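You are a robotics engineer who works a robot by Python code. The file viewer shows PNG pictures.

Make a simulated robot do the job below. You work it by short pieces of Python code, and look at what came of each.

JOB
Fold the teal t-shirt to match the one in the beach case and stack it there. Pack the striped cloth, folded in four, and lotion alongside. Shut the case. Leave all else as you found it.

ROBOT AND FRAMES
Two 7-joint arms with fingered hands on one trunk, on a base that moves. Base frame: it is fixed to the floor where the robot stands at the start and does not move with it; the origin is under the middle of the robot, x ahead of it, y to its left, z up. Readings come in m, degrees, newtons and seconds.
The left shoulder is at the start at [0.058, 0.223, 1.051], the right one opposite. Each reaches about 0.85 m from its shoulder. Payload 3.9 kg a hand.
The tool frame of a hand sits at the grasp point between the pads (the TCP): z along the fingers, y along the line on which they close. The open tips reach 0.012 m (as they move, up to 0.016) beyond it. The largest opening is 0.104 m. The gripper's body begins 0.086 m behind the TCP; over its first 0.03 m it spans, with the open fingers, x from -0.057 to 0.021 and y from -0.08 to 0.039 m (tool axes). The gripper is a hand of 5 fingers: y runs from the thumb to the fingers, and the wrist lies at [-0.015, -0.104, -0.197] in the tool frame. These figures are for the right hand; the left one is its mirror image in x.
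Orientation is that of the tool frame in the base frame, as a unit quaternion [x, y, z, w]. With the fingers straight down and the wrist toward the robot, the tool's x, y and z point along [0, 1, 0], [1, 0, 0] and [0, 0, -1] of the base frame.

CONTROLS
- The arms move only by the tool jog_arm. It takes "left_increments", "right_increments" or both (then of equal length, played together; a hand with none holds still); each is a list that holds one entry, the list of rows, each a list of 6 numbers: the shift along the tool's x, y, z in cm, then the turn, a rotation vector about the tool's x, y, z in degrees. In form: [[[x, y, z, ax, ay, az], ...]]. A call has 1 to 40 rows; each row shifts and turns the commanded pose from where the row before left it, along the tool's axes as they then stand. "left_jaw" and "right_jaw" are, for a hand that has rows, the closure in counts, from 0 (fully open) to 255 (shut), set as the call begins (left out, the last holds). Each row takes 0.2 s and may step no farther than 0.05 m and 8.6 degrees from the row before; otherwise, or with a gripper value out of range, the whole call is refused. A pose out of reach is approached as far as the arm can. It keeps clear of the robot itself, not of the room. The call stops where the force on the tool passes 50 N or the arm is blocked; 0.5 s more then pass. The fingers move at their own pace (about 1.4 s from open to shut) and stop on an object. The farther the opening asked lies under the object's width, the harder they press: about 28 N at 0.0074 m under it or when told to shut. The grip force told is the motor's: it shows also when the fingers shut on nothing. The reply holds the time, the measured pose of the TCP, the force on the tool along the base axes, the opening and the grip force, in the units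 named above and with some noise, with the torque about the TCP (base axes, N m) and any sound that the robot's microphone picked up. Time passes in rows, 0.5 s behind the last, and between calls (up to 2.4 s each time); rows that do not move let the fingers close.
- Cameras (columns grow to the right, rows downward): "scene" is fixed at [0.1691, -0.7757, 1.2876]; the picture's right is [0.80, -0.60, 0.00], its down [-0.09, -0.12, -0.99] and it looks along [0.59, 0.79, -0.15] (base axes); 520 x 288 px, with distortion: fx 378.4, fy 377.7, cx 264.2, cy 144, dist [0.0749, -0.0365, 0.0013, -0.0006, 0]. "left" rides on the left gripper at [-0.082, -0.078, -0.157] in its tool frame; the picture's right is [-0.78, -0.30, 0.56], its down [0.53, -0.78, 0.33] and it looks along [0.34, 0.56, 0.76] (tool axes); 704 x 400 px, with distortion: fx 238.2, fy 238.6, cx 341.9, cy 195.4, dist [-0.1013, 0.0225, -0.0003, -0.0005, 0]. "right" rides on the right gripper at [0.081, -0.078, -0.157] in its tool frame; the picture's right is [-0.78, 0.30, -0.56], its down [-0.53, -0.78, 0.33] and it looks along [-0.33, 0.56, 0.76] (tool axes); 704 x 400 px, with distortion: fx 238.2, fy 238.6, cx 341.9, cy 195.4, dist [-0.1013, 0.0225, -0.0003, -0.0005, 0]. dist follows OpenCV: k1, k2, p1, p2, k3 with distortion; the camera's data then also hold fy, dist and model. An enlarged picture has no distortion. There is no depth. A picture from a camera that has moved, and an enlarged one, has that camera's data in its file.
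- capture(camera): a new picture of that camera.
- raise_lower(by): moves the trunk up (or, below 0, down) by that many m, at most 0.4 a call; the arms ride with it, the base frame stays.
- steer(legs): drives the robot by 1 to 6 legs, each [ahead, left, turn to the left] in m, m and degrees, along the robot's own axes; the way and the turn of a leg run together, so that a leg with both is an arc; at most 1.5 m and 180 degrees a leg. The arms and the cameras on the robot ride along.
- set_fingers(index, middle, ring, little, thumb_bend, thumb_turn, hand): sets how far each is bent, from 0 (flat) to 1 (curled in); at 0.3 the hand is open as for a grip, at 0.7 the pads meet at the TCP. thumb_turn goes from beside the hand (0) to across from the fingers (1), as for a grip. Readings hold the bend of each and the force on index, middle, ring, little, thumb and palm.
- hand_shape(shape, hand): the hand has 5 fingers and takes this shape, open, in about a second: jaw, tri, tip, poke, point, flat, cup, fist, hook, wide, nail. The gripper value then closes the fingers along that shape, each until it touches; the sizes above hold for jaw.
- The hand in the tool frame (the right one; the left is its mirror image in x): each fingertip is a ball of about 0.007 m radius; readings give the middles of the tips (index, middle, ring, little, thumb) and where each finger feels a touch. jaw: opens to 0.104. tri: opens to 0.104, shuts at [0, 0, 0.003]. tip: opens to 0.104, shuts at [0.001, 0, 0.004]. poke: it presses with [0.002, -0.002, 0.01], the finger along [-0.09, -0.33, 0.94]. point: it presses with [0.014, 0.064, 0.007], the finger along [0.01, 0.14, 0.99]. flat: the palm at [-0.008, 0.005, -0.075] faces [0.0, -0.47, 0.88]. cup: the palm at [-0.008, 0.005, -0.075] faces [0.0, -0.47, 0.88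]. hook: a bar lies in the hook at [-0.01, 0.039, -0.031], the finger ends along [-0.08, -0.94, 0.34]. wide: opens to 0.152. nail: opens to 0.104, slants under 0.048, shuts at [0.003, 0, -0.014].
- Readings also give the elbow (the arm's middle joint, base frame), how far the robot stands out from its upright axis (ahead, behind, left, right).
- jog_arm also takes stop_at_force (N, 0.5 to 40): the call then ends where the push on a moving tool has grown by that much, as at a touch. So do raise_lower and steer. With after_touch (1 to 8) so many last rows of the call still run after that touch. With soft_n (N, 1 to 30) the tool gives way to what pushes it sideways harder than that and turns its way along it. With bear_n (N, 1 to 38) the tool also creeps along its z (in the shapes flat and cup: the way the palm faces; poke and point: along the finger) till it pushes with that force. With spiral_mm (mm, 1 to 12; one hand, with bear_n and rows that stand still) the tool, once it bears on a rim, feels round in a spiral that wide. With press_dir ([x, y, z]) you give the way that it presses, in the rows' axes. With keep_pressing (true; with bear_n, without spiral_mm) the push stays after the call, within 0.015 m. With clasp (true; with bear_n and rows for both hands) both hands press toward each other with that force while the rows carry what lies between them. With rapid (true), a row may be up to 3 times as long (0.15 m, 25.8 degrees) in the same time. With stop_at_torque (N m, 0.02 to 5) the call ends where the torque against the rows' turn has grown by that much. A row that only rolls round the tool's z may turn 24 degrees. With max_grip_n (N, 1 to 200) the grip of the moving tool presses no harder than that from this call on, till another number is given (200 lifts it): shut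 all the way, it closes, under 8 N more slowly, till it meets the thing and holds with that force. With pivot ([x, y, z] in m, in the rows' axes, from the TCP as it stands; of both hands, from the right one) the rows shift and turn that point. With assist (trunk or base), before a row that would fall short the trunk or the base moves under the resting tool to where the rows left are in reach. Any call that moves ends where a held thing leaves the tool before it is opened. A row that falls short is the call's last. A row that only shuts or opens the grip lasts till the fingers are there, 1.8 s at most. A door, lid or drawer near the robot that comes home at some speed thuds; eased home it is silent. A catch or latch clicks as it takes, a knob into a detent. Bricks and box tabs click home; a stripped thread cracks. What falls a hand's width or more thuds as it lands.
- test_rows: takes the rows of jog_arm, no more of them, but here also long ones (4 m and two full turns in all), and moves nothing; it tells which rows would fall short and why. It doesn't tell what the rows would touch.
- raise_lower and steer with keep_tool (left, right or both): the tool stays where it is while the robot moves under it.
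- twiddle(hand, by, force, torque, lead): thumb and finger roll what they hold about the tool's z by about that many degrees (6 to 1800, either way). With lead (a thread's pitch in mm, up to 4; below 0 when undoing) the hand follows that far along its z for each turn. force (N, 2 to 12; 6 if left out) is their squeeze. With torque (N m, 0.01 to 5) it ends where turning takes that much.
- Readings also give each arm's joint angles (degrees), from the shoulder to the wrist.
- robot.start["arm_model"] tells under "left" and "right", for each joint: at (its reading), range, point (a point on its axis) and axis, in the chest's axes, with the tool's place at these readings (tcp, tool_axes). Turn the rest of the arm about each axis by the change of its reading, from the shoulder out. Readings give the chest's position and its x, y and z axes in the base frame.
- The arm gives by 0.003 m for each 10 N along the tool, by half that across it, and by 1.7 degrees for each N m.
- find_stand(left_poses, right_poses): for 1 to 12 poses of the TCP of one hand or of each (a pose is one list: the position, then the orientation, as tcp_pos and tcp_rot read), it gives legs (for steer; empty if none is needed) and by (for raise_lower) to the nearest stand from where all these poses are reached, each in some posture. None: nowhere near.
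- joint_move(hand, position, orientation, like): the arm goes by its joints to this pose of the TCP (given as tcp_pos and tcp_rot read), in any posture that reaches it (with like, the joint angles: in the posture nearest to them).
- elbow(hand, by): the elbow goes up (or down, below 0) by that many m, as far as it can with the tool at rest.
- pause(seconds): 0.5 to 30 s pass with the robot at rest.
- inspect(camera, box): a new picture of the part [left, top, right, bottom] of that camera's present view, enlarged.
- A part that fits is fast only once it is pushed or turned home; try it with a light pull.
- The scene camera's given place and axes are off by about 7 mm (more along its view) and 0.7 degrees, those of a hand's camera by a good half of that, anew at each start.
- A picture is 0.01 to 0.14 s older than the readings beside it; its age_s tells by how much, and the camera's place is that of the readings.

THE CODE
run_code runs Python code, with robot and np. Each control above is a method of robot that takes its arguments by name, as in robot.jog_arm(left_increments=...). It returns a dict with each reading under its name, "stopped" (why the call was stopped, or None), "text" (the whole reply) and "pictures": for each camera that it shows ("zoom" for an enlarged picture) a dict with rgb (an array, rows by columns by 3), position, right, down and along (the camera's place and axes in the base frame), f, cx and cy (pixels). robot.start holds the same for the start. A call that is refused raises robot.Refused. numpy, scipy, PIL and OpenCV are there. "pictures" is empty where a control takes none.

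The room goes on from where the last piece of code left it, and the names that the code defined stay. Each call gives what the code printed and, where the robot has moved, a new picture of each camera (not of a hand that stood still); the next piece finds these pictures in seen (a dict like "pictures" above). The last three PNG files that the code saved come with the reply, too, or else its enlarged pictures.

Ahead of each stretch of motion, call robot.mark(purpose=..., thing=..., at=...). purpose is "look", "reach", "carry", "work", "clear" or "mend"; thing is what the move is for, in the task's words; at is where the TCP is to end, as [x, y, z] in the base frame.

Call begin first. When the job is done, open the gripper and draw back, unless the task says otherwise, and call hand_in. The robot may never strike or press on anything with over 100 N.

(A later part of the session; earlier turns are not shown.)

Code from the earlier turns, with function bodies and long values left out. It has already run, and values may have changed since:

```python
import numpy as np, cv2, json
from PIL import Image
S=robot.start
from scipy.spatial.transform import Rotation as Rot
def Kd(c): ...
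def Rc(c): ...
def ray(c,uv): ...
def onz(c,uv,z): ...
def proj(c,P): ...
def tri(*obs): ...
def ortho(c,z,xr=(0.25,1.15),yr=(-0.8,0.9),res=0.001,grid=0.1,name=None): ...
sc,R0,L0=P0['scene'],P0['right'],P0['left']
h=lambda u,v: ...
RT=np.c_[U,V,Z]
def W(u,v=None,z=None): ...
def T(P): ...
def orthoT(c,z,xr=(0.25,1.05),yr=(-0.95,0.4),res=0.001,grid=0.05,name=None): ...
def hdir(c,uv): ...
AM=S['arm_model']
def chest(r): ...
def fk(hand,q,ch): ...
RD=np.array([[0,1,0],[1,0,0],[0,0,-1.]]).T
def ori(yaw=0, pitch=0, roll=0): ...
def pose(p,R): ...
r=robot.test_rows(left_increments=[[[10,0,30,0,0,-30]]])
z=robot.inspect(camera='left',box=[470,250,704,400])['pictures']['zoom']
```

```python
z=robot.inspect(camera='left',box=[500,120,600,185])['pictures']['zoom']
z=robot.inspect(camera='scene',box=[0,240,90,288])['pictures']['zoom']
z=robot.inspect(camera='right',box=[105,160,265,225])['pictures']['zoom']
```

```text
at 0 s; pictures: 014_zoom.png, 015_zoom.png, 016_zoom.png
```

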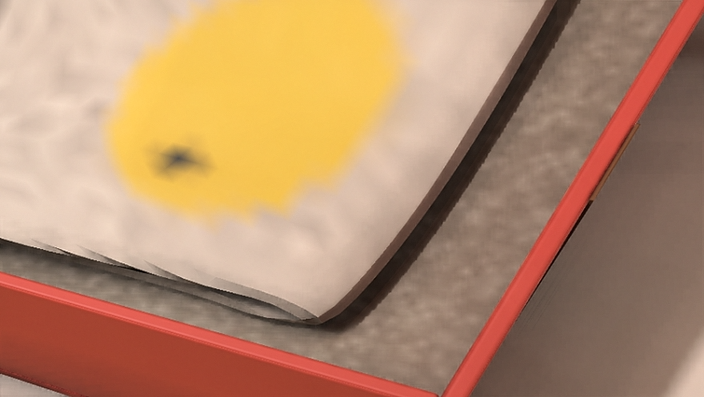

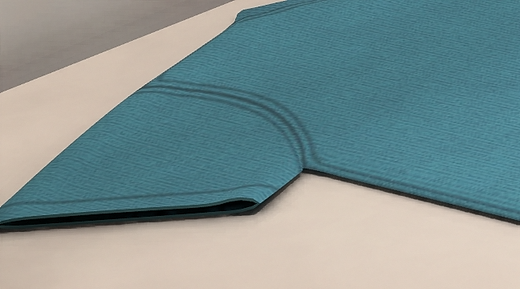

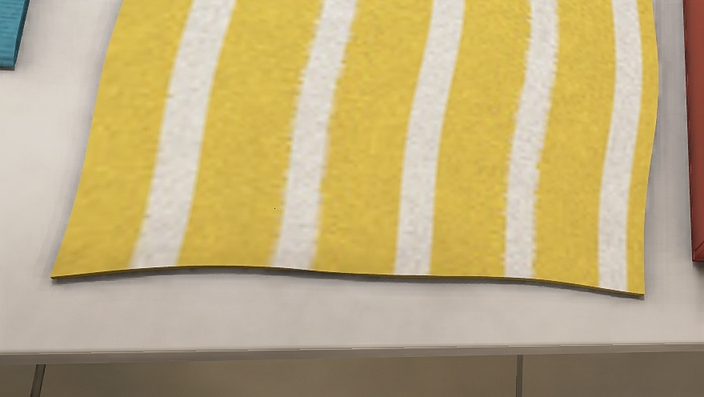

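```python
def ik(hand,p,R,ch,q0,qn=None,it=60,kn=0.1):
    q=np.array(q0,float);rg=np.array(AM[hand]['range'])
    for i in range(it):
        P,Rr,pts,ax=fk(hand,q,ch)
        e=np.r_[p-P,0.3*Rot.from_matrix(R@Rr.T).as_rotvec()]
        J=np.r_[np.cross(ax,P-pts).T,0.3*ax.T]
        Ji=J.T@np.linalg.inv(J@J.T+1e-4*np.eye(6))
        dq=np.degrees(Ji@e)
        if qn is not None and i<it-8: dq+=(np.eye(7)-Ji@J)@(kn*(np.array(qn)-q))
        m=np.abs(dq).max()
        if m>15:dq*=15/m
        q=np.clip(q+dq,rg[:,0],rg[:,1])
    P,Rr,pts,ax=fk(hand,q,ch)
    err=np.linalg.norm(np.r_[p-P,0.3*Rot.from_matrix(R@Rr.T).as_rotvec()])
    return q,err,pts
def standch(u,v,hd,z,bow=6):
    Rz=Rot.from_euler('z',30+hd,degrees=True).as_matrix()
    return W(u,v,z)+Rz@np.array([0.015,0,0]),Rz@Rot.from_euler('y',bow,degrees=True).as_matrix()
QN={'left':[25,30,0,80,0,-55,0],'right':[25,30,0,80,0,-55,0]}
keys=[('left',[0.39,0.18,0.83],ori()),('left',[0.52,0.18,0.95],ori()),('left',[0.79,0.18,0.83],ori()),('right',[0.46,-0.11,0.83],ori()),('right',[0.72,-0.11,0.83],ori()),
      ('left',[0.59,0.25,0.83],ori(90)),('left',[0.59,0.08,1.0],ori(90,20)),('left',[0.59,-0.11,0.86],ori(90,35)),('right',[0.59,0.05,0.84],ori(90)),('right',[0.59,0.05,0.84],ori(0)),('right',[0.45,-0.55,0.87],ori(0)),('right',[0.45,-0.55,1.1],ori(0))]
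for st in [(0.10,-0.23,0,1.15),(0.10,-0.23,0,1.24)]:
    print(st);ch=standch(*st)
    for hd,p,R in keys:
        q,e,pts=ik(hd,W(p),R,ch,QN[hd],QN[hd]);print(hd,p,q.round(0),round(e,3),'elb',T(pts[3]).round(2))
```

```text
(0.1, -0.23, 0, 1.15)
left [0.39, 0.18, 0.83] [-21.  22.  45. 137.  48. -87. -10.] 0.0 elb [0.03 0.13 0.87]
left [0.52, 0.18, 0.95] [  20.   39.   25.  124.   46. -108.    5.] 0.0 elb [0.23 0.21 0.91]
left [0.79, 0.18, 0.83] [ 56.  22.   2.  53.  22. -70. -15.] 0.0 elb [0.4  0.11 0.97]
right [0.46, -0.11, 0.83] [  10.  -23.  -52.  108.  -40. -100.   35.] 0.003 elb [ 0.19 -0.31  0.85]
right [0.72, -0.11, 0.83] [ 54. -23. -29.  55. -16. -77.  38.] 0.019 elb [ 0.39 -0.32  0.96]
left [0.59, 0.25, 0.83] [  35.   10.   17.   93.  -36. -106.   54.] 0.0 elb [0.33 0.06 0.88]
left [0.59, 0.08, 1.0] [  47.  -14.   -2.  102.  -83. -115.   42.] 0.001 elb [ 0.38 -0.08  0.92]
left [0.59, -0.11, 0.86] [  36.  -23.  -19.   66.  -91. -115.   83.] 0.057 elb [ 0.32 -0.14  0.9 ]
right [0.59, 0.05, 0.84] [ 63. -23. -39.  40.  44. -72. -44.] 0.095 elb [ 0.41 -0.31  1.  ]
right [0.59, 0.05, 0.84] [ 57. -23. -59.  52.  -5. -89.  65.] 0.164 elb [ 0.39 -0.31  0.97]
right [0.45, -0.55, 0.87] [  -3.   28.   21.  144.   35. -100.   11.] 0.0 elb [ 0.13 -0.61  0.86]
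right [0.45, -0.55, 1.1] [  54.   67.    1.  137.   83. -115.   47.] 0.0 elb [ 0.26 -0.75  1.08]
(0.1, -0.23, 0, 1.24)
left [0.39, 0.18, 0.83] [-30.  22.  33. 127.  43. -65. -11.] 0.0 elb [-0.01  0.13  0.98]
left [0.52, 0.18, 0.95] [  6.  34.  24. 122.  41. -92.   0.] 0.0 elb [0.17 0.18 0.97]
left [0.79, 0.18, 0.83] [ 54.  19.   4.  40.  22. -55. -21.] 0.0 elb [0.4  0.1  1.05]
right [0.46, -0.11, 0.83] [  2. -21. -48. 100. -42. -83.  39.] 0.0 elb [ 0.15 -0.32  0.93]
right [0.72, -0.11, 0.83] [ 51. -23. -28.  42. -20. -62.  43.] 0.027 elb [ 0.38 -0.32  1.04]
left [0.59, 0.25, 0.83] [ 29.   9.  17.  84. -34. -94.  64.] 0.0 elb [0.3  0.05 0.95]
left [0.59, 0.08, 1.0] [  36.   -9.   -6.  100.  -73. -115.   56.] 0.001 elb [ 0.33 -0.06  0.97]
left [0.59, -0.11, 0.86] [  36.  -23.  -20.   51.  -78. -115.  102.] 0.027 elb [ 0.32 -0.14  0.99]
right [0.59, 0.05, 0.84] [ 59. -23. -33.  26.  39. -61. -55.] 0.14 elb [ 0.4  -0.31  1.07]
right [0.59, 0.05, 0.84] [ 49. -23. -59.  41. -12. -76.  68.] 0.186 elb [ 0.36 -0.31  1.03]
right [0.45, -0.55, 0.87] [-15.  25.  15. 135.  26. -79.   7.] 0.0 elb [ 0.07 -0.59  0.95]
right [0.45, -0.55, 1.1] [  25.   53.   18.  144.   65. -115.   37.] 0.004 elb [ 0.23 -0.72  1.06]
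at 0 s; pictures: none, as the robot has not moved
```

```python
WR={'right':np.array([-0.015,-0.104,-0.197]),'left':np.array([0.015,-0.104,-0.197])}
def scan(hd,p,R,ch,branch=-1):
    # walk the self-motion, without limits, from the natural posture
    rg=np.array(AM[hd]['range']);out=[]
    def solve(q):
        for i in range(25):
            P,Rr,pts,ax=fk(hd,q,ch)
            e=np.r_[p-P,0.3*Rot.from_matrix(R@Rr.T).as_rotvec()]
            J=np.r_[np.cross(ax,P-pts).T,0.3*ax.T]
            if np.linalg.norm(e)<2e-4:break
            dq=np.degrees(J.T@np.linalg.solve(J@J.T+1e-4*np.eye(6),e));m=np.abs(dq).max()
            q=q+dq*min(1,20/m)
        return q,np.linalg.norm(e),J,pts
    q0,e,J0,pts=solve(np.array(QN[hd],float))
    if e>2e-3: return []
    for sg in(1,-1):
        q=q0.copy();J=J0;n0=None;o=[]
        for k in range(22):
            n=np.linalg.svd(J)[2][-1]
            if n0 is None: n=n*sg*np.sign(n[1])
            elif n@n0<0:n=-n
            n0=n;q,e,J,pts=solve(q+n*12)
            o.append((min((q-rg[:,0]).min(),(rg[:,1]-q).min()),q.copy(),T(pts[3])))
        out+=o
    return out
def best(hd,p,R,ch):
    o=scan(hd,W(p),R,ch)
    if not o: return None
    return max(o,key=lambda a:a[0])
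keys=[('left',[0.39,0.18,0.83],ori()),('left',[0.52,0.18,0.95],ori()),('left',[0.79,0.18,0.83],ori()),('right',[0.46,-0.11,0.83],ori()),('right',[0.73,-0.11,0.83],ori()),
      ('left',[0.59,0.25,0.83],ori(90)),('left',[0.59,0.08,1.0],ori(90,20)),('left',[0.59,-0.11,0.86],ori(90,35)),('left',[0.59,0.25,0.83],ori(-90)),('left',[0.59,0.05,0.84],ori(-90)),('left',[0.59,0.05,1.08],ori(-60))]
for st in [(0.12,-0.16,0,1.2),(0.12,-0.16,0,1.26)]:
    print(st);ch=standch(*st)
    for hd,p,R in keys:
        b=best(hd,p,R,ch);print(hd,p,None if b is None else (round(b[0]),b[1].round(0),b[2].round(2)))
```

```text
(0.12, -0.16, 0, 1.2)
left [0.39, 0.18, 0.83] (1, array([-27.,   9.,  32., 143.,  34., -79., -12.]), array([0.01, 0.12, 0.92]))
left [0.52, 0.18, 0.95] (9, array([ -8.,  83.,   7., 135.,  52., -64.,  50.]), array([0.18, 0.39, 1.15]))
left [0.79, 0.18, 0.83] (62, array([ 61.,  41., -56.,  64.,  50., -51.,  21.]), array([0.39, 0.26, 1.05]))
right [0.46, -0.11, 0.83] (23, array([  88.,    0., -119.,  118.,   38.,  -91.,  130.]), array([ 0.5 , -0.37,  1.14]))
right [0.73, -0.11, 0.83] (27, array([ 76.,   4., -90.,  67.,  36., -67.,  75.]), array([ 0.48, -0.39,  1.08]))
left [0.59, 0.25, 0.83] (25, array([  92.,   55., -115.,   98.,   58.,  -90.,  142.]), array([0.38, 0.32, 1.17]))
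left [0.59, 0.08, 1.0] (0, array([  38.,  -22.,   -8.,  101.,  -88., -115.,   51.]), array([ 0.35, -0.06,  0.95]))
left [0.59, -0.11, 0.86] (-4, array([  88.,  -27., -142.,   46.,   95., -119.,  157.]), array([ 0.46, -0.1 ,  1.14]))
left [0.59, 0.25, 0.83] (40, array([ 66.,  64., -76.,  67., 122., -75., -98.]), array([0.32, 0.35, 1.12]))
left [0.59, 0.05, 0.84] (53, array([ 73.,  55., -87.,  91., 111., -56., -67.]), array([0.36, 0.32, 1.12]))
left [0.59, 0.05, 1.08] (34, array([ 121.,   63., -106.,  110.,  113.,  -57.,  -18.]), array([0.32, 0.35, 1.26]))
(0.12, -0.16, 0, 1.26)
left [0.39, 0.18, 0.83] (11, array([-31.,   9.,  26., 133.,  31., -65., -14.]), array([-0.01,  0.12,  0.99]))
left [0.52, 0.18, 0.95] (12, array([   7.,   14.,   23.,  132.,   24., -100.,   -7.]), array([0.2 , 0.15, 0.94]))
left [0.79, 0.18, 0.83] (54, array([ 71.,  40., -87.,  56.,  62., -34.,  29.]), array([0.41, 0.26, 1.14]))
right [0.46, -0.11, 0.83] (23, array([  75.,    3., -119.,  111.,   26.,  -92.,  123.]), array([ 0.48, -0.38,  1.13]))
right [0.73, -0.11, 0.83] (24, array([ 71.,   1., -94.,  59.,  33., -60.,  76.]), array([ 0.47, -0.37,  1.12]))
left [0.59, 0.25, 0.83] (29, array([  81.,   52., -112.,   91.,   53.,  -86.,  143.]), array([0.38, 0.31, 1.19]))
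left [0.59, 0.08, 1.0] (-1, array([ 105.,   20., -122.,   99.,   81., -116.,  165.]), array([0.48, 0.16, 1.3 ]))
left [0.59, -0.11, 0.86] (-5, array([  71.,  -28., -135.,   27.,   74., -120.,  150.]), array([ 0.42, -0.1 ,  1.12]))
left [0.59, 0.25, 0.83] (42, array([  57.,   58.,  -70.,   59.,  119.,  -73., -104.]), array([0.33, 0.33, 1.14]))
left [0.59, 0.05, 0.84] (57, array([ 58.,  50., -73.,  85., 103., -58., -71.]), array([0.35, 0.3 , 1.12]))
left [0.59, 0.05, 1.08] (32, array([106.,  65., -98., 112., 104., -54., -17.]), array([0.33, 0.35, 1.28]))
at 0 s; pictures: none, as the robot has not moved
```

```python
last=dict(S)
def upd(r):
    for k,v in r.items():
        if k!='pictures': last[k]=v
    return r
def show(r=None,hands=('left','right')):
    r=last if r is None else r
    print('t',r.get('t'),'stopped',r.get('stopped'))
    for hd in hands:
        R=RT.T@Rot.from_quat(r[hd+'_tcp_rot']).as_matrix()@RD.T
        e=Rot.from_matrix(R).as_euler('ZYX',degrees=True)
        print(' ',hd,T(r[hd+'_tcp_pos']),'ypr',np.round([e[0],-e[1],e[2]],1),'F',T(r[hd+'_force']).round(1),'w',r[hd+'_width'],'g',r[hd+'_gripper_force'],'ff',r[hd+'_finger forces'],'q',np.round(r[hd+'_joint angles']).astype(int).tolist(),'elb',T(r[hd+'_elbow']).round(2))
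def leg(u,v,hd):
    x,y,a=last['robot x, y, heading'];th=np.radians(30+hd-a)
    d=(W(u,v,0)[:2]-[x,y]);an=-np.radians(a)-th/2
    d=np.array([[np.cos(an),-np.sin(an)],[np.sin(an),np.cos(an)]])@d/np.sinc(th/2/np.pi)
    return [float(d[0]),float(d[1]),float(np.degrees(th))]
robot.mark(purpose='reach',thing='teal t-shirt',at=list(W(0.39,0.18,0.83)))
r=upd(robot.raise_lower(by=0.18,keep_tool='both'));show();print(r['chest position'],r['chest axes'],r['stands out'],r['trunk travel left (down, up)'])
lg=leg(0.085,-0.16,0);print(lg)
r=upd(robot.steer(legs=[lg]));print(r['text']);show()
```

```text
t 3.3 stopped None
  left [ 0.4646 -0.2074  1.1872] ypr [-30.   -0.2   0.2] F [ 0.5 -0.4 -0.2] w 0.1037 g 0.1 ff [0.0, 0.0, 0.1, 0.0, 0.0, 0.1] q [95, 24, -69, 98, 61, -100, 67] elb [0.44 0.13 1.27]
  right [ 0.2155 -0.38    1.1884] ypr [-29.8  -0.2   0. ] F [-0.3 -0.4 -0.9] w 0.1038 g 0.0 ff [0.1, 0.0, 0.0, 0.0, 0.0, 0.1] q [-10, 136, 28, 131, -83, 50, -112] elb [-0.16 -0.42  1.47]
[-0.0264, -0.0011, 1.2406] [[1.0, 0.0, -0.0067], [0.0, 1.0, 0.0007], [0.0067, -0.0007, 1.0]] [0.583, 0.33, 0.407, 0.521] [-0.355, 0.036]
[0.1220665311024913, -0.13265224908178735, 30.100000000000005]
t: 5.8
left_tcp_pos: [0.5618, 0.2002, 1.1881]
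left_tcp_rot: [0.499, 0.867, 0.0, -0.002]
left_force: [0.1, 0.2, -0.2]
left_torque: [0.01, 0.01, 0.02]
left_width: 0.1037
left_gripper_force: 0.0
left_shape: jaw
left_bend: [0.3, 0.3, 0.3, 0.3, 0.3, 0.97]
left_finger forces: [0.0, 0.0, 0.0, 0.0, 0.0, 0.0]
left_fingertips: [[-0.0065, 0.0577, 0.0035], [0.0106, 0.0594, 0.0046], [0.0277, 0.0601, 0.0006], [0.0434, 0.0576, -0.0186], [0.0005, -0.0588, 0.002]]
left_joint angles: [94.8, 23.6, -69.3, 98.1, 61.3, -99.6, 66.6]
left_elbow: [0.2572, 0.3528, 1.2707]
right_tcp_pos: [0.5886, -0.1019, 1.1893]
right_tcp_rot: [0.499, 0.867, -0.001, -0.002]
right_force: [-0.3, -0.4, 0.3]
right_torque: [0.02, 0.05, 0.01]
right_width: 0.1038
right_gripper_force: 0.0
right_shape: jaw
right_bend: [0.3, 0.3, 0.3, 0.3, 0.3, 0.97]
right_finger forces: [0.0, 0.0, 0.0, 0.0, 0.0, 0.1]
right_fingertips: [[0.0064, 0.0576, 0.0031], [-0.011, 0.059, 0.0042], [-0.0281, 0.0595, 0.0004], [-0.0432, 0.0572, -0.0184], [0.0, -0.0586, 0.0023]]
right_joint angles: [-9.4, 136.0, 27.7, 131.0, -82.7, 49.9, -112.6]
right_elbow: [0.4337, -0.4509, 1.4747]
trunk travel left (down, up): [-0.355, 0.036]
robot x, y, heading: [0.1517, -0.0993, 29.9]
stands out: [0.583, 0.33, 0.407, 0.522]
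chest position: [0.1278, -0.1138, 1.2412]
chest axes: [[0.8656, 0.5007, -0.0067], [-0.5007, 0.8656, 0.0009], [0.0062, 0.0026, 1.0]]
t 5.8 stopped None
  left [ 0.5866 -0.1075  1.1881] ypr [ 0.2 -0.1  0.2] F [ 0.2  0.1 -0.2] w 0.1037 g 0.0 ff [0.0, 0.0, 0.0, 0.0, 0.0, 0.0] q [95, 24, -69, 98, 61, -100, 67] elb [0.4  0.18 1.27]
  right [ 0.4588 -0.3825  1.1893] ypr [ 0.2 -0.2  0.1] F [-0.5 -0.2  0.3] w 0.1038 g 0.0 ff [0.0, 0.0, 0.0, 0.0, 0.0, 0.1] q [-9, 136, 28, 131, -83, 50, -113] elb [ 0.15 -0.61  1.47]
at 6 s; pictures: scene, right, left
```

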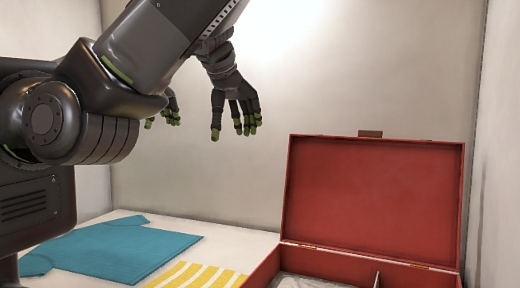

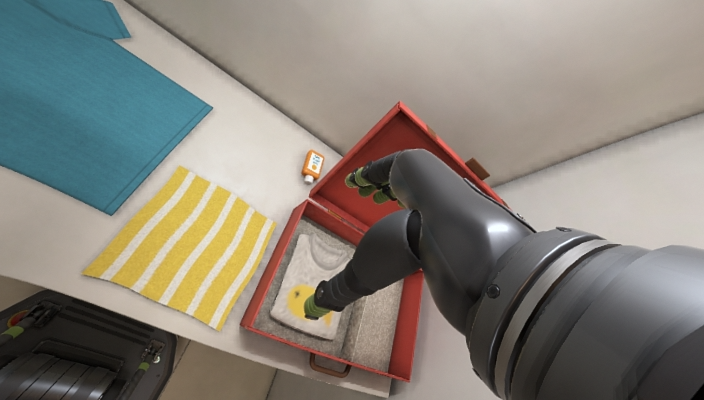

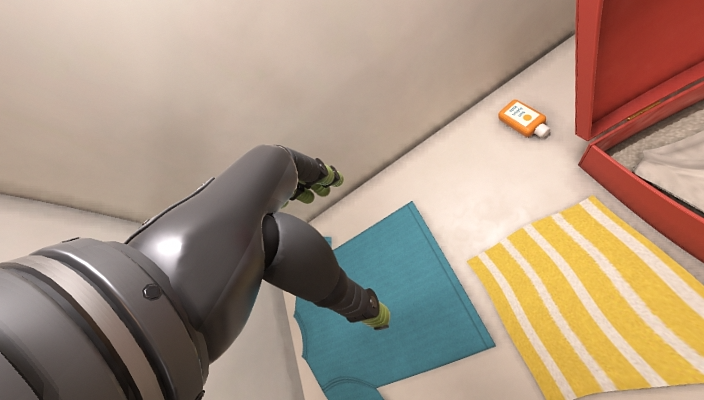

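```python
R1,L1=seen['right'],seen['left']
print('hem far',T(tri((R1,(213,107)),(L1,(412,201)))[0]),tri((R1,(213,107)),(L1,(412,201)))[1])
print('hem near',T(tri((R1,(111,215)),(L1,(495,345)))[0]),tri((R1,(111,215)),(L1,(495,345)))[1])
print('cloth FL',T(tri((R1,(179,166)),(L1,(468,261)))[0]))
print('cloth FR',T(tri((R1,(276,223)),(L1,(593,196)))[0]))
print('left corner',hdir(L1,(2,196)),hdir(L1,(130,220)),'right corner',hdir(R1,(500,184)),hdir(R1,(700,115)))
a=orthoT(R1,0.82,xr=(0.25,0.95),yr=(-0.45,0.4));b=orthoT(L1,0.82,xr=(0.25,0.95),yr=(-0.45,0.4))
Image.fromarray(np.hstack([a,b])).save('a.png')
ch=chest(last)
for hd,p in (('left',[0.39,0.18,0.90]),('right',[0.465,-0.11,0.90])):
    o=scan(hd,W(p),ori(),ch)
    for m,q,e in o:
        if m>0: print(hd,round(m),q.round(0),e.round(2))
```

```text
hem far [ 0.7663 -0.1237  0.8123] [0.0014, 0.0014]
hem near [ 0.4435 -0.1314  0.8213] [0.0017, 0.0017]
cloth FL [ 0.5878 -0.1623  0.8201]
cloth FR [ 0.5865 -0.3976  0.8276]
left corner (array([ 0.5122, -0.1908]), np.float64(1.5444485429730728)) (array([ 0.5122, -0.1908]), np.float64(1.522634508348794)) right corner (array([ 0.3803, -0.302 ]), np.float64(-1.056690033526364)) (array([ 0.3803, -0.302 ]), np.float64(-1.0681851797071438))
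left 8 [-22.  33.  18. 136.  33. -79.  12.] [0.01 0.25 0.98]
left 8 [-24.  41.  16. 136.  34. -74.  20.] [0.01 0.28 1.01]
left 8 [-27.  48.  14. 136.  35. -69.  27.] [0.01 0.31 1.04]
left 8 [-30.  56.  12. 136.  34. -65.  34.] [0.02 0.34 1.08]
left 8 [-33.  63.  11. 136.  33. -60.  42.] [0.03 0.36 1.11]
left 8 [-37.  70.  11. 136.  32. -56.  49.] [0.04 0.37 1.14]
left 8 [-41.  77.  12. 136.  29. -52.  57.] [0.06 0.38 1.18]
left 8 [-48.  82.  16. 136.  27. -50.  63.] [0.07 0.39 1.2 ]
left 8 [-56.  84.  22. 136.  26. -48.  67.] [0.08 0.39 1.21]
left 2 [-64.  86.  30. 136.  25. -48.  69.] [0.09 0.39 1.22]
left 8 [-15.  19.  24. 136.  30. -88.  -2.] [0.03 0.17 0.94]
left 8 [-12.  12.  27. 136.  27. -92.  -9.] [0.04 0.14 0.93]
left 8 [ -8.   5.  30. 136.  24. -95. -16.] [0.06 0.1  0.92]
left 8 [ -4.  -1.  34. 136.  21. -98. -24.] [0.08 0.07 0.91]
left 8 [  -0.   -7.   38.  136.   17. -101.  -31.] [0.11 0.03 0.91]
left 8 [   4.  -12.   42.  136.   14. -103.  -39.] [0.13 0.   0.92]
left 6 [   9.  -17.   47.  136.   10. -104.  -46.] [ 0.16 -0.02  0.93]
left 1 [  15.  -22.   52.  136.    6. -105.  -53.] [ 0.18 -0.04  0.94]
left 1 [  93.  -22.  128.  136.  -31.  -85. -129.] [ 0.4  -0.04  1.24]
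left 6 [  98.  -17.  134.  136.  -33.  -81. -136.] [ 0.41 -0.02  1.27]
left 8 [ 104.  -12.  139.  136.  -34.  -76. -142.] [0.41 0.01 1.3 ]
right 12 [ 14. -11. -44. 109. -24. -98.  36.] [ 0.18 -0.31  0.94]
right 15 [  19.   -6.  -48.  109.  -18. -100.   43.] [ 0.21 -0.33  0.94]
right 13 [  24.   -2.  -53.  109.  -12. -102.   49.] [ 0.23 -0.36  0.95]
right 12 [  29.    1.  -58.  109.   -7. -103.   56.] [ 0.26 -0.37  0.96]
right 11 [  34.    4.  -63.  109.   -1. -104.   63.] [ 0.28 -0.39  0.97]
right 12 [  40.    7.  -68.  109.    5. -103.   70.] [ 0.31 -0.4   0.99]
right 12 [  45.    9.  -74.  109.   10. -103.   76.] [ 0.33 -0.41  1.01]
right 14 [  51.   10.  -80.  109.   16. -101.   83.] [ 0.35 -0.42  1.04]
right 16 [ 57.  11. -86. 109.  21. -99.  89.] [ 0.37 -0.43  1.07]
right 19 [ 64.  11. -92. 109.  26. -96.  95.] [ 0.38 -0.43  1.09]
right 22 [ 70.  10. -98. 109.  31. -93. 101.] [ 0.4  -0.42  1.13]
right 26 [  76.    9. -104.  109.   35.  -89.  106.] [ 0.41 -0.42  1.16]
right 30 [  82.    7. -110.  109.   40.  -85.  112.] [ 0.42 -0.41  1.19]
right 28 [  88.    5. -116.  109.   43.  -81.  117.] [ 0.42 -0.39  1.22]
right 25 [  94.    2. -121.  109.   47.  -75.  122.] [ 0.42 -0.38  1.25]
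right 20 [ 100.   -2. -127.  109.   50.  -70.  127.] [ 0.42 -0.36  1.28]
right 15 [ 105.   -7. -132.  109.   53.  -64.  132.] [ 0.41 -0.33  1.31]
right 10 [ 111.  -11. -137.  109.   55.  -58.  138.] [ 0.4  -0.31  1.34]
right 6 [ 115.  -17. -141.  109.   57.  -51.  143.] [ 0.38 -0.28  1.36]
right 0 [ 120.  -23. -145.  109.   59.  -45.  148.] [ 0.36 -0.25  1.37]
right 2 [  5. -21. -35. 109. -34. -91.  23.] [ 0.13 -0.25  0.94]
at 6 s; pictures: a.png
```

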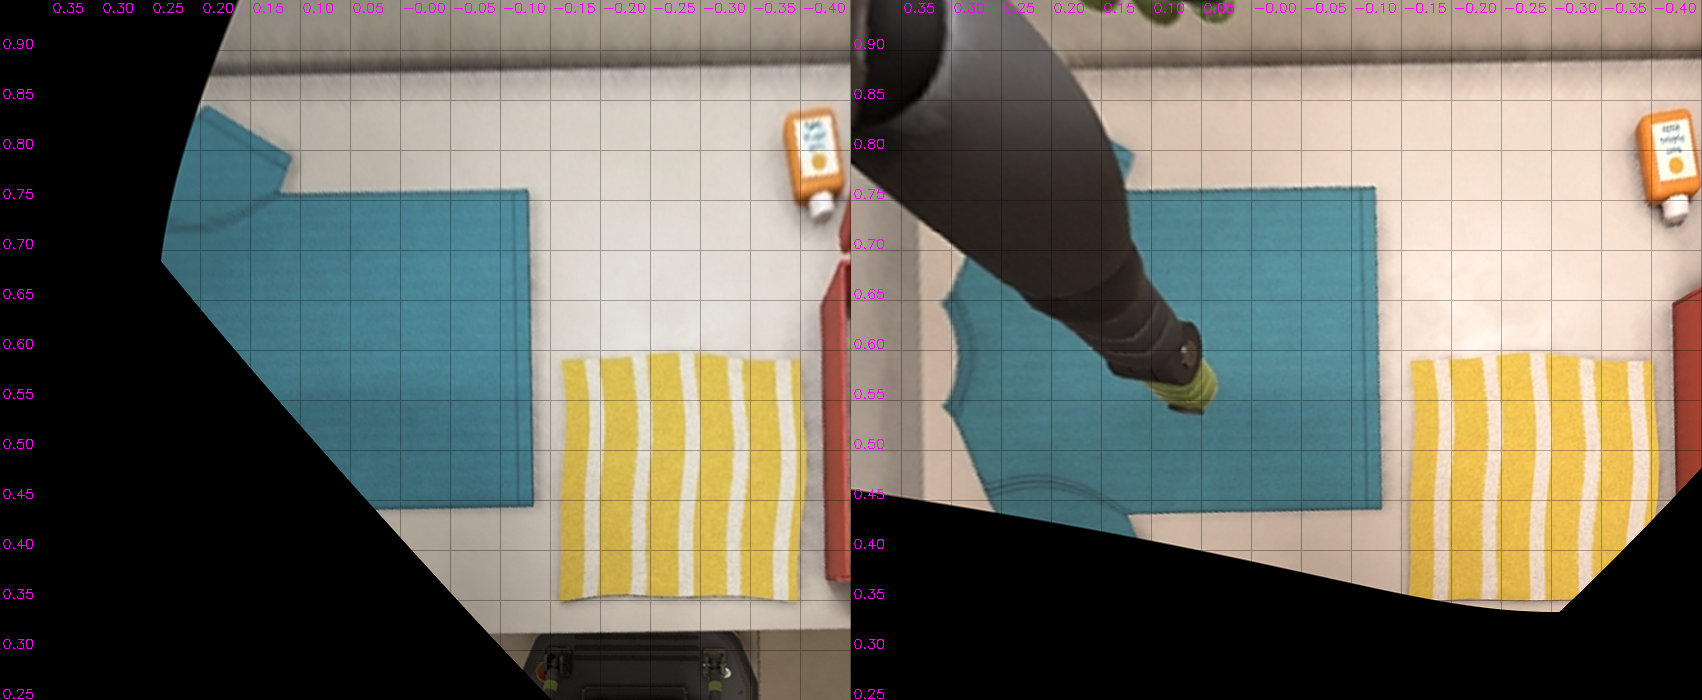

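```python
def simj(hd,q1):
    q0=np.array(last[hd+'_joint angles'])
    for s in np.linspace(0,1,9):
        P,R,pts,ax=fk(hd,q0+(np.array(q1)-q0)*s,chest(last));print('  tcp',T(P).round(2),'elb',T(pts[3]).round(2),'wr',T(pts[5]).round(2))
simj('left',[-15,19,24,136,30,-88,-2])
print();simj('right',[45,9,-74,109,10,-103,76])
print();simj('right',[45,9,-74,109,-160,103,-104])
print();simj('right',[70,10,-98,109,-149,93,-79])
```

```text
tcp [ 0.59 -0.11  1.19] elb [0.4  0.18 1.27] wr [ 0.48 -0.09  1.39]
  tcp [ 0.57 -0.13  1.15] elb [0.4  0.17 1.2 ] wr [ 0.48 -0.08  1.35]
  tcp [ 0.56 -0.13  1.12] elb [0.38 0.17 1.13] wr [ 0.47 -0.05  1.32]
  tcp [ 0.55 -0.12  1.1 ] elb [0.35 0.17 1.07] wr [ 0.47 -0.01  1.28]
  tcp [ 0.54 -0.08  1.06] elb [0.3  0.17 1.02] wr [0.45 0.03 1.24]
  tcp [ 0.53 -0.04  1.02] elb [0.24 0.17 0.97] wr [0.43 0.08 1.19]
  tcp [0.5  0.03 0.98] elb [0.18 0.17 0.94] wr [0.39 0.12 1.15]
  tcp [0.46 0.1  0.93] elb [0.1  0.18 0.93] wr [0.34 0.16 1.12]
  tcp [0.39 0.18 0.9 ] elb [0.03 0.18 0.94] wr [0.29 0.2  1.1 ]

  tcp [ 0.46 -0.38  1.19] elb [ 0.15 -0.61  1.48] wr [ 0.35 -0.4   1.39]
  tcp [ 0.49 -0.36  1.23] elb [ 0.12 -0.67  1.41] wr [ 0.36 -0.48  1.37]
  tcp [ 0.53 -0.39  1.29] elb [ 0.11 -0.7   1.32] wr [ 0.37 -0.54  1.31]
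  tcp [ 0.58 -0.48  1.3 ] elb [ 0.11 -0.71  1.23] wr [ 0.38 -0.56  1.24]
  tcp [ 0.62 -0.53  1.22] elb [ 0.14 -0.69  1.15] wr [ 0.4  -0.53  1.16]
  tcp [ 0.64 -0.5   1.09] elb [ 0.19 -0.65  1.07] wr [ 0.42 -0.46  1.1 ]
  tcp [ 0.62 -0.38  0.97] elb [ 0.24 -0.59  1.03] wr [ 0.43 -0.36  1.07]
  tcp [ 0.56 -0.23  0.91] elb [ 0.29 -0.51  1.01] wr [ 0.41 -0.24  1.07]
  tcp [ 0.46 -0.11  0.9 ] elb [ 0.33 -0.42  1.01] wr [ 0.36 -0.13  1.09]

  tcp [ 0.46 -0.38  1.19] elb [ 0.15 -0.61  1.48] wr [ 0.35 -0.4   1.39]
  tcp [ 0.47 -0.48  1.17] elb [ 0.12 -0.67  1.41] wr [ 0.36 -0.48  1.37]
  tcp [ 0.47 -0.54  1.12] elb [ 0.11 -0.7   1.32] wr [ 0.37 -0.54  1.31]
  tcp [ 0.47 -0.55  1.03] elb [ 0.11 -0.71  1.23] wr [ 0.38 -0.56  1.24]
  tcp [ 0.47 -0.51  0.95] elb [ 0.14 -0.69  1.15] wr [ 0.4  -0.53  1.16]
  tcp [ 0.47 -0.42  0.89] elb [ 0.19 -0.65  1.07] wr [ 0.42 -0.46  1.1 ]
  tcp [ 0.46 -0.32  0.86] elb [ 0.24 -0.59  1.03] wr [ 0.43 -0.36  1.07]
  tcp [ 0.45 -0.21  0.86] elb [ 0.29 -0.51  1.01] wr [ 0.41 -0.24  1.07]
  tcp [ 0.43 -0.11  0.88] elb [ 0.33 -0.42  1.01] wr [ 0.36 -0.13  1.09]

  tcp [ 0.46 -0.38  1.19] elb [ 0.15 -0.61  1.48] wr [ 0.35 -0.4   1.39]
  tcp [ 0.47 -0.48  1.18] elb [ 0.11 -0.67  1.41] wr [ 0.36 -0.49  1.37]
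  tcp [ 0.47 -0.53  1.12] elb [ 0.1  -0.7   1.32] wr [ 0.36 -0.55  1.31]
  tcp [ 0.48 -0.53  1.04] elb [ 0.12 -0.71  1.23] wr [ 0.38 -0.56  1.24]
  tcp [ 0.48 -0.46  0.97] elb [ 0.16 -0.69  1.16] wr [ 0.41 -0.52  1.17]
  tcp [ 0.49 -0.37  0.92] elb [ 0.22 -0.65  1.1 ] wr [ 0.43 -0.43  1.13]
  tcp [ 0.48 -0.26  0.9 ] elb [ 0.29 -0.59  1.08] wr [ 0.44 -0.32  1.11]
  tcp [ 0.47 -0.17  0.89] elb [ 0.36 -0.51  1.09] wr [ 0.41 -0.21  1.1 ]
  tcp [ 0.46 -0.11  0.9 ] elb [ 0.4  -0.42  1.13] wr [ 0.36 -0.12  1.1 ]
at 6 s; pictures: none, as the robot has not moved
```

```python
from scipy.spatial.transform import Slerp
from scipy.interpolate import PchipInterpolator
def cur(hd): return np.array(last[hd+'_tcp_pos']),Rot.from_quat(last[hd+'_tcp_rot']).as_matrix()
def curT(hd): return T(last[hd+'_tcp_pos'])
def rows_of(hd,poses,start=None):
    p,R=cur(hd) if start is None else start;rows=[]
    for P,Rn in poses:
        rows.append([float(x) for x in np.r_[100*R.T@(P-p),np.degrees(Rot.from_matrix(R.T@Rn).as_rotvec())]]);p,R=P,Rn
    return rows
def path(hd,wps,n,ease=True,start=None):
    # wps: list of (table xyz, R or None); smooth curve from the present pose, n rows
    p,R=cur(hd) if start is None else start
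    Ps=[p];Rs=[R]
    for w,Rw in wps: Ps.append(W(w));Rs.append(Rs[-1] if Rw is None else Rw)
    Ps=np.array(Ps)
    d=[max(np.linalg.norm(Ps[i+1]-Ps[i]),0.005*np.degrees(Rot.from_matrix(Rs[i].T@Rs[i+1]).magnitude()),1e-4) for i in range(len(Ps)-1)]
    s=np.r_[0,np.cumsum(d)];s/=s[-1]
    t=np.arange(1,n+1)/n
    if ease: t=0.5*t+0.5*(0.5-0.5*np.cos(np.pi*t))
    t=np.clip(t,0,1)
    PP=PchipInterpolator(s,Ps)(t);RR=Slerp(s,Rot.from_matrix(np.array(Rs)))(t).as_matrix()
    return list(zip(PP,RR))
def go(left=None,right=None,n=10,ease=True,test=False,check=True,quiet=False,**kw):
    a={}
    if left is not None: a['left_increments']=[rows_of('left',path('left',left,n,ease))]
    if right is not None: a['right_increments']=[rows_of('right',path('right',right,n,ease))]
    if test or check:
        t=robot.test_rows(**a)['text']
        if test or not t.startswith('every row is in reach'):
            print(t)
            if not test: raise RuntimeError('not in reach')
            return
    r=upd(robot.jog_arm(**a,**kw))
    if not quiet: show(hands=[hd for hd,x in(('left',left),('right',right)) if x is not None])
    return r
def jaw(w): return int(round(255*(1-w/0.104)))
def jm(hd,p,R,like):
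    r=upd(robot.joint_move(hand=hd,position=[float(x) for x in W(p)],orientation=[float(x) for x in Rot.from_matrix(R).as_quat()],like=[float(x) for x in like]));show(hands=[hd]);return r
robot.mark(purpose='reach',thing='teal t-shirt, near sleeve',at=list(W(0.39,0.18,0.83)))
jm('left',[0.39,0.18,0.90],ori(),[-15,19,24,136,30,-88,-2])
go(right=[([0.475,-0.11,0.90],ori())],n=12,test=True)
```

```text
t 10.6 stopped None
  left [0.389  0.1809 0.9012] ypr [-0.2 -0.1  0.1] F [ 0.8 -0.7  0.7] w 0.1037 g 0.0 ff [0.1, 0.0, 0.0, 0.1, 0.1, 0.1] q [-16, 20, 23, 136, 30, -87, -1] elb [0.03 0.18 0.94]
right hand would fall short: row 7, 8, 9, 10, 11, 12 (row 7: joint 1, 2 at its end (1 is at the shoulder); short by 0.044 m and 0.0 degrees; another posture of the arm reaches the last pose; with assist the robot looks for a place from which the rows are in reach)
right fingertips at the last pose, as now bent (base frame): [[0.516, 0.178, 0.897], [0.525, 0.164, 0.896], [0.533, 0.149, 0.9], [0.539, 0.135, 0.919], [0.417, 0.114, 0.898]]
at 11 s; pictures: scene, left
```

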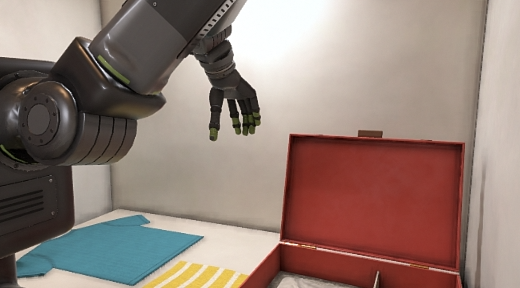

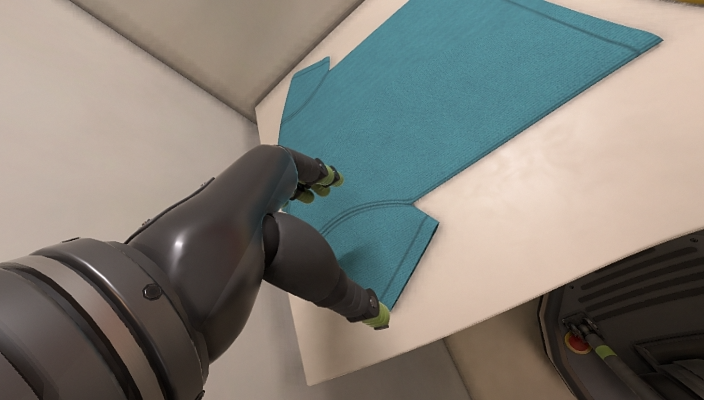

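```python
def handpts(hd):
    s=1 if hd=='right' else -1
    return np.array([[0.006*s,0.066,0.01],[-0.05*s,0.064,-0.015],[0,-0.066,0.01],[0.02*s,0.074,-0.04],[-0.058*s,0.07,-0.05],[0.1*s,-0.078,-0.157],[0,0.04,-0.1]])
def segd(P):
    # distance to the open lid (as a plate) and to the case's box
    a=np.array([0.645,0.895]);b=np.array([0.735,1.165]);d=b-a
    t=np.clip(((P[:,[0,2]]-a)@d)/(d@d),0,1);dd=np.linalg.norm(P[:,[0,2]]-a-t[:,None]*d,axis=1)
    dv=np.maximum(0,np.maximum(P[:,1]+0.415,-0.83-P[:,1]))
    lid=np.hypot(dd,dv)
    box=np.linalg.norm(np.maximum(0,np.maximum(P-[0.65,-0.42,0.9],[0.36,-0.83,0.8]-P)),axis=1)
    return min(lid.min(),box.min(),(P[:,2]-0.82).min())
def clear(hd,q1):
    q0=np.array(last[hd+'_joint angles']);o=[];dev=[]
    pa=fk(hd,q0,chest(last))[0];pb=fk(hd,q1,chest(last))[0];d=(pb-pa)/np.linalg.norm(pb-pa)
    for s in np.linspace(0,1,30):
        P,R,pts,ax=fk(hd,q0+(np.array(q1)-q0)*s,chest(last));o.append(segd(T(P+handpts(hd)@R.T)));dev.append(np.linalg.norm(np.cross(P-pa,d)))
    return round(min(o[:-3]),3),round(max(dev),2)
for p in ([0.47,-0.11,0.92],[0.45,-0.12,1.0],[0.42,-0.12,0.98]):
    for m,q,e in scan('right',W(p),ori(),chest(last))[::2]:
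        if m>5:
            qf=q.copy();qf[4]-=180;qf[5]*=-1;qf[6]-=180
            print(p,round(m),q.round(0),e.round(2),clear('right',q),clear('right',qf) if qf[4]>-160 else '')
```

```text
[0.47, -0.11, 0.92] 12 [  17.  -11.  -43.  109.  -22. -101.   36.] [ 0.2  -0.31  0.94] (np.float64(0.014), np.float64(0.26)) 
[0.47, -0.11, 0.92] 10 [  27.   -3.  -52.  109.  -10. -105.   49.] [ 0.25 -0.35  0.95] (np.float64(0.007), np.float64(0.25)) 
[0.47, -0.11, 0.92] 9 [  37.    4.  -62.  109.    2. -106.   63.] [ 0.29 -0.39  0.98] (np.float64(0.001), np.float64(0.25)) 
[0.47, -0.11, 0.92] 11 [  48.    8.  -73.  109.   13. -104.   76.] [ 0.34 -0.41  1.03] (np.float64(0.004), np.float64(0.24)) 
[0.47, -0.11, 0.92] 15 [  60.   11.  -84.  109.   24. -100.   88.] [ 0.37 -0.43  1.08] (np.float64(0.022), np.float64(0.23)) (np.float64(0.0), np.float64(0.23))
[0.47, -0.11, 0.92] 21 [ 73.  11. -96. 109.  34. -94. 100.] [ 0.4  -0.43  1.14] (np.float64(0.044), np.float64(0.22)) (np.float64(0.005), np.float64(0.21))
[0.47, -0.11, 0.92] 30 [  85.    8. -108.  109.   43.  -85.  111.] [ 0.42 -0.41  1.21] (np.float64(0.066), np.float64(0.2)) (np.float64(0.027), np.float64(0.18))
[0.47, -0.11, 0.92] 25 [  97.    2. -120.  109.   50.  -75.  121.] [ 0.42 -0.38  1.27] (np.float64(0.083), np.float64(0.18)) (np.float64(0.059), np.float64(0.15))
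[0.47, -0.11, 0.92] 16 [ 108.   -6. -131.  109.   56.  -63.  130.] [ 0.4  -0.34  1.33] (np.float64(0.104), np.float64(0.17)) (np.float64(0.089), np.float64(0.13))
[0.47, -0.11, 0.92] 7 [ 119.  -16. -140.  109.   60.  -50.  140.] [ 0.37 -0.28  1.38] (np.float64(0.12), np.float64(0.19)) (np.float64(0.084), np.float64(0.13))
[0.45, -0.12, 1.0] 12 [  79.   12.  -88.  118.   43. -103.  100.] [ 0.41 -0.43  1.18] (np.float64(0.078), np.float64(0.19)) (np.float64(0.065), np.float64(0.17))
[0.45, -0.12, 1.0] 22 [  92.   11. -100.  118.   52.  -93.  109.] [ 0.42 -0.43  1.25] (np.float64(0.099), np.float64(0.18)) (np.float64(0.089), np.float64(0.14))
[0.45, -0.12, 1.0] 26 [ 105.    7. -111.  118.   59.  -81.  118.] [ 0.41 -0.41  1.32] (np.float64(0.115), np.float64(0.18)) (np.float64(0.119), np.float64(0.12))
[0.45, -0.12, 1.0] 24 [ 117.    1. -122.  118.   65.  -68.  125.] [ 0.39 -0.37  1.38] (np.float64(0.146), np.float64(0.19)) (np.float64(0.139), np.float64(0.09))
[0.45, -0.12, 1.0] 15 [ 129.   -8. -131.  118.   70.  -53.  132.] [ 0.35 -0.33  1.43] (np.float64(0.191), np.float64(0.21)) (np.float64(0.147), np.float64(0.12))
[0.42, -0.12, 0.98] 8 [  74.   10.  -90.  122.   39. -107.  103.] [ 0.4  -0.42  1.15] (np.float64(0.086), np.float64(0.18)) (np.float64(0.046), np.float64(0.18))
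[0.42, -0.12, 0.98] 17 [  87.    9. -100.  122.   48.  -98.  113.] [ 0.42 -0.42  1.22] (np.float64(0.107), np.float64(0.17)) (np.float64(0.069), np.float64(0.15))
[0.42, -0.12, 0.98] 22 [ 100.    6. -111.  122.   55.  -86.  123.] [ 0.41 -0.4   1.29] (np.float64(0.123), np.float64(0.17)) (np.float64(0.102), np.float64(0.12))
[0.42, -0.12, 0.98] 22 [ 113.   -1. -121.  122.   61.  -73.  131.] [ 0.4  -0.36  1.36] (np.float64(0.151), np.float64(0.19)) (np.float64(0.137), np.float64(0.1))
[0.42, -0.12, 0.98] 14 [ 125.   -9. -129.  122.   65.  -59.  139.] [ 0.36 -0.32  1.42] (np.float64(0.193), np.float64(0.22)) (np.float64(0.152), np.float64(0.12))
at 11 s; pictures: none, as the robot has not moved
```

```python
robot.mark(purpose='reach',thing='teal t-shirt, near hem corner',at=list(W(0.475,-0.11,0.83)))
jm('right',[0.455,-0.112,0.96],ori(),[95,5,-112,114,52,-82,118])
```

```text
Traceback (most recent call last):
  File "code17", line 3, in <module>
    jm('right',[0.455,-0.112,0.96],ori(),[95,5,-112,114,52,-82,118])
    ~~^^^^^^^^^^^^^^^^^^^^^^^^^^^^^^^^^^^^^^^^^^^^^^^^^^^^^^^^^^^^^^
  File "code15", line 39, in jm
    r=upd(robot.joint_move(hand=hd,position=[float(x) for x in W(p)],orientation=[float(x) for x in Rot.from_matrix(R).as_quat()],like=[float(x) for x in like]));show(hands=[hd]);return r
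          ~~~~~~~~~~~~~~~~^^^^^^^^^^^^^^^^^^^^^^^^^^^^^^^^^^^^^^^^^^^^^^^^^^^^^^^^^^^^^^^^^^^^^^^^^^^^^^^^^^^^^^^^^^^^^^^^^^^^^^^^^^^^^^^^^^^^^^^^^^^^^^^^^^^^^^
Refused: it found no way there; nothing moved
at 11 s; pictures: scene
```

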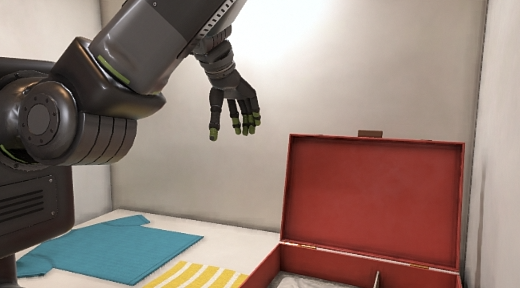

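```python
p=[0.455,-0.112,0.97]
q,e,pts=ik('right',W(p),ori(),chest(last),[102,4,-116,114,-124,78,-58]);print(q.round(),e,T(pts[3]),clear('right',q))
jm('right',p,ori(),q)
```

```text
[ 103.    4. -116.  115. -124.   78.  -60.] 1.8988553911063376e-16 [ 0.412  -0.3889  1.3069] (np.float64(0.101), np.float64(0.13))
Traceback (most recent call last):
  File "code18", line 4, in <module>
    jm('right',p,ori(),q)
    ~~^^^^^^^^^^^^^^^^^^^
  File "code15", line 39, in jm
    r=upd(robot.joint_move(hand=hd,position=[float(x) for x in W(p)],orientation=[float(x) for x in Rot.from_matrix(R).as_quat()],like=[float(x) for x in like]));show(hands=[hd]);return r
          ~~~~~~~~~~~~~~~~^^^^^^^^^^^^^^^^^^^^^^^^^^^^^^^^^^^^^^^^^^^^^^^^^^^^^^^^^^^^^^^^^^^^^^^^^^^^^^^^^^^^^^^^^^^^^^^^^^^^^^^^^^^^^^^^^^^^^^^^^^^^^^^^^^^^^^
Refused: it found no way there; nothing moved
at 11 s; pictures: scene
```

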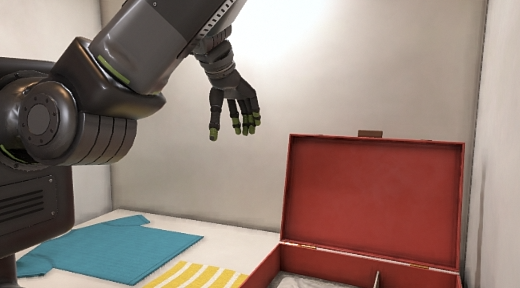

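```python
def dev2(hd,q1):
    q0=np.array(last[hd+'_joint angles']);ch=chest(last)
    pa=fk(hd,q0,ch)[0];pb=fk(hd,q1,ch)[0];o=[];dv=[];zz=[]
    for s in np.linspace(0,1,16):
        P,R,pts,ax=fk(hd,q0+(np.array(q1)-q0)*s,ch);o.append(segd(T(P+handpts(hd)@R.T)));dv.append(np.linalg.norm(P-pa-s*(pb-pa)));zz.append(P[2])
    return round(min(o),3),round(max(dv),3),round(min(zz)-min(pa[2],pb[2]),3)
res=[]
for p in ([0.42,-0.25,1.0],[0.42,-0.33,1.0],[0.38,-0.33,0.98],[0.42,-0.40,1.0],[0.35,-0.40,1.0],[0.42,-0.33,1.08],[0.35,-0.3,1.05]):
    for m,q,e in scan('right',W(p),ori(),chest(last))[::2]:
        if m>3:
            qf=q.copy();qf[4]-=180;qf[5]*=-1;qf[6]-=180
            res.append((dev2('right',q),p,q.round(0),'nat'))
            if qf[4]>-160 and qf[6]>-170: res.append((dev2('right',qf),p,qf.round(0),'flip'))
for kind in('nat','flip'):
    for x in sorted([x for x in res if x[3]==kind],key=lambda x:x[0][1])[:12]: print([float(a) for a in x[0]],*x[1:])
```

```text
[0.166, 0.199, 0.0] [0.42, -0.25, 1.0] [ 127.   18. -136.  139.   51.  -62.  132.] nat
[0.166, 0.22, 0.0] [0.42, -0.25, 1.0] [ 115.   27. -125.  139.   51.  -74.  122.] nat
[0.166, 0.242, 0.0] [0.42, -0.25, 1.0] [ 102.   33. -113.  139.   49.  -84.  113.] nat
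[0.161, 0.262, 0.0] [0.42, -0.25, 1.0] [ 88.  36. -99. 139.  45. -94. 104.] nat
[0.132, 0.277, 0.0] [0.42, -0.25, 1.0] [  74.   37.  -85.  139.   41. -102.   95.] nat
[0.113, 0.292, 0.0] [0.42, -0.25, 1.0] [  60.   34.  -71.  139.   35. -110.   85.] nat
[0.155, 0.126, 0.0] [0.42, -0.25, 1.0] [ 127.   18. -136.  139. -129.   62.  -48.] flip
[0.128, 0.14, 0.0] [0.42, -0.25, 1.0] [ 115.   27. -125.  139. -129.   74.  -58.] flip
[0.107, 0.154, 0.0] [0.42, -0.25, 1.0] [ 102.   33. -113.  139. -131.   84.  -67.] flip
[0.095, 0.167, 0.0] [0.42, -0.25, 1.0] [  88.   36.  -99.  139. -135.   94.  -76.] flip
[0.083, 0.179, -0.006] [0.42, -0.25, 1.0] [  74.   37.  -85.  139. -139.  102.  -85.] flip
[0.071, 0.19, -0.014] [0.42, -0.25, 1.0] [  60.   34.  -71.  139. -145.  110.  -95.] flip
at 11 s; pictures: none, as the robot has not moved
```

```python
cands=[]
for p in ([0.45,-0.12,1.0],[0.43,-0.18,1.0],[0.42,-0.25,1.0]):
    for m,q,e in scan('right',W(p),ori(),chest(last)):
        if m>4:
            qf=q.copy();qf[4]-=180;qf[5]*=-1;qf[6]-=180
            for kind,qq in(('nat',q),('flip',qf)):
                if qq[4]>-160 and qq[6]>-170:
                    d=dev2('right',qq)
                    if d[0]>0.11 and d[1]<0.215: cands.append((kind!='nat',round(d[1],2),p,qq,d))
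cands.sort(key=lambda x:(x[0],-x[2][1],x[1]))
for c in cands:
    try:
        jm('right',c[2],ori(),c[3]);print('ok',c);break
    except robot.Refused as e: print('no',c[0],c[1],c[2],c[3].round(),e)
```

```text
no False 0.2 [0.42, -0.25, 1.0] [ 127.   18. -136.  139.   51.  -62.  132.] it found no way there; nothing moved
no False 0.2 [0.42, -0.25, 1.0] [ 132.   12. -141.  139.   50.  -56.  138.] it found no way there; nothing moved
no False 0.21 [0.42, -0.25, 1.0] [ 121.   22. -131.  139.   51.  -68.  127.] it found no way there; nothing moved
no True 0.15 [0.45, -0.12, 1.0] [ 129.   -8. -131.  118. -110.   53.  -48.] it found no way there; nothing moved
no True 0.16 [0.45, -0.12, 1.0] [ 123.   -3. -126.  118. -113.   61.  -52.] it found no way there; nothing moved
no True 0.17 [0.45, -0.12, 1.0] [ 117.    1. -122.  118. -115.   68.  -55.] it found no way there; nothing moved
no True 0.17 [0.45, -0.12, 1.0] [ 135.  -13. -135.  118. -109.   46.  -45.] it found no way there; nothing moved
no True 0.18 [0.45, -0.12, 1.0] [ 105.    7. -111.  118. -121.   81.  -62.] it found no way there; nothing moved
no True 0.18 [0.45, -0.12, 1.0] [ 111.    4. -116.  118. -118.   75.  -59.] it found no way there; nothing moved
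no True 0.21 [0.45, -0.12, 1.0] [ 140.  -18. -139.  118. -107.   38.  -41.] it found no way there; nothing moved
no True 0.14 [0.43, -0.18, 1.0] [ 122.    8. -127.  130. -120.   66.  -49.] it found no way there; nothing moved
no True 0.14 [0.43, -0.18, 1.0] [ 128.    3. -132.  130. -119.   59.  -45.] it found no way there; nothing moved
no True 0.15 [0.43, -0.18, 1.0] [ 116.   12. -122.  130. -122.   72.  -54.] it found no way there; nothing moved
no True 0.16 [0.43, -0.18, 1.0] [ 110.   15. -117.  130. -124.   79.  -58.] it found no way there; nothing moved
no True 0.16 [0.43, -0.18, 1.0] [ 133.   -2. -136.  130. -119.   52.  -40.] it found no way there; nothing moved
no True 0.17 [0.43, -0.18, 1.0] [ 103.   18. -111.  130. -126.   85.  -62.] it found no way there; nothing moved
no True 0.19 [0.43, -0.18, 1.0] [ 138.   -8. -140.  130. -120.   45.  -35.] it found no way there; nothing moved
no True 0.13 [0.42, -0.25, 1.0] [ 121.   22. -131.  139. -129.   68.  -53.] it found no way there; nothing moved
no True 0.13 [0.42, -0.25, 1.0] [ 127.   18. -136.  139. -129.   62.  -48.] it found no way there; nothing moved
no True 0.13 [0.42, -0.25, 1.0] [ 132.   12. -141.  139. -130.   56.  -42.] it found no way there; nothing moved
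no True 0.14 [0.42, -0.25, 1.0] [ 115.   27. -125.  139. -129.   74.  -58.] it found no way there; nothing moved
no True 0.15 [0.42, -0.25, 1.0] [ 109.   30. -119.  139. -130.   79.  -63.] it found no way there; nothing moved
at 11 s; pictures: scene
```

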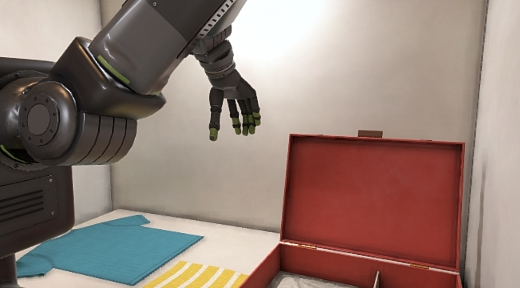

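```python
for p in ([0.44,-0.12,0.97],[0.43,-0.2,1.02]):
    try:
        r=upd(robot.joint_move(hand='right',position=[float(x) for x in W(p)],orientation=[float(x) for x in Rot.from_matrix(ori()).as_quat()]));show();break
    except robot.Refused as e: print('no',p,e)
```

```text
no [0.44, -0.12, 0.97] it found no way there; nothing moved
no [0.43, -0.2, 1.02] it found no way there; nothing moved
at 11 s; pictures: scene
```

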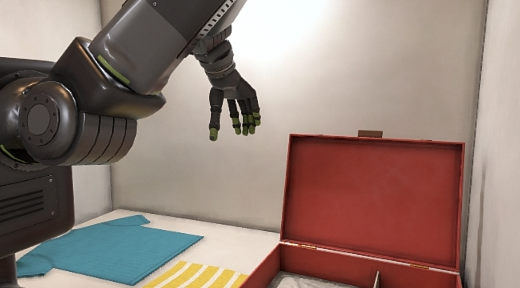

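```python
def tr(hd,wps,n=30):
    t=robot.test_rows(**{hd+'_increments':[rows_of(hd,path(hd,wps,n,False))]})['text'];return t.split('\n')[0]
tg=([0.475,-0.11,0.90],ori())
for w in ([0.46,-0.55,1.04],[0.46,-0.62,1.04],[0.42,-0.6,1.0],[0.46,-0.45,1.0],[0.40,-0.65,1.1],[0.5,-0.55,1.0],[0.52,-0.38,0.98],[0.35,-0.65,1.0]):
    print(w,tr('right',[(w,ori()),tg]))
```

```text
[0.46, -0.55, 1.04] every row is in reach
[0.46, -0.62, 1.04] every row is in reach
[0.42, -0.6, 1.0] every row is in reach
[0.46, -0.45, 1.0] right hand would fall short: row 23, 24, 25, 26, 27, 28, 29, 30 (row 23: joint 1, 2 at its end (1 is at the shoulder); short by 0.023 m and 0.0 degrees; another posture of the arm reaches the last pose; with assist the robot looks for a place from which the rows are in reach)
[0.4, -0.65, 1.1] every row is in reach
[0.5, -0.55, 1.0] right hand would fall short: row 25, 26, 27, 28, 29, 30 (row 25: joint 1, 2 at its end (1 is at the shoulder); short by 0.026 m and 0.0 degrees; another posture of the arm reaches the last pose; with assist the robot looks for a place from which the rows are in reach)
[0.52, -0.38, 0.98] right hand would fall short: row 20, 21, 22, 23, 24, 25, 26, 27, 28, 29, 30 (row 20: joint 1, 2 at its end (1 is at the shoulder); short by 0.009 m and 0.0 degrees; another posture of the arm reaches the last pose; with assist the robot looks for a place from which the rows are in reach)
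[0.35, -0.65, 1.0] every row is in reach
at 11 s; pictures: scene
```

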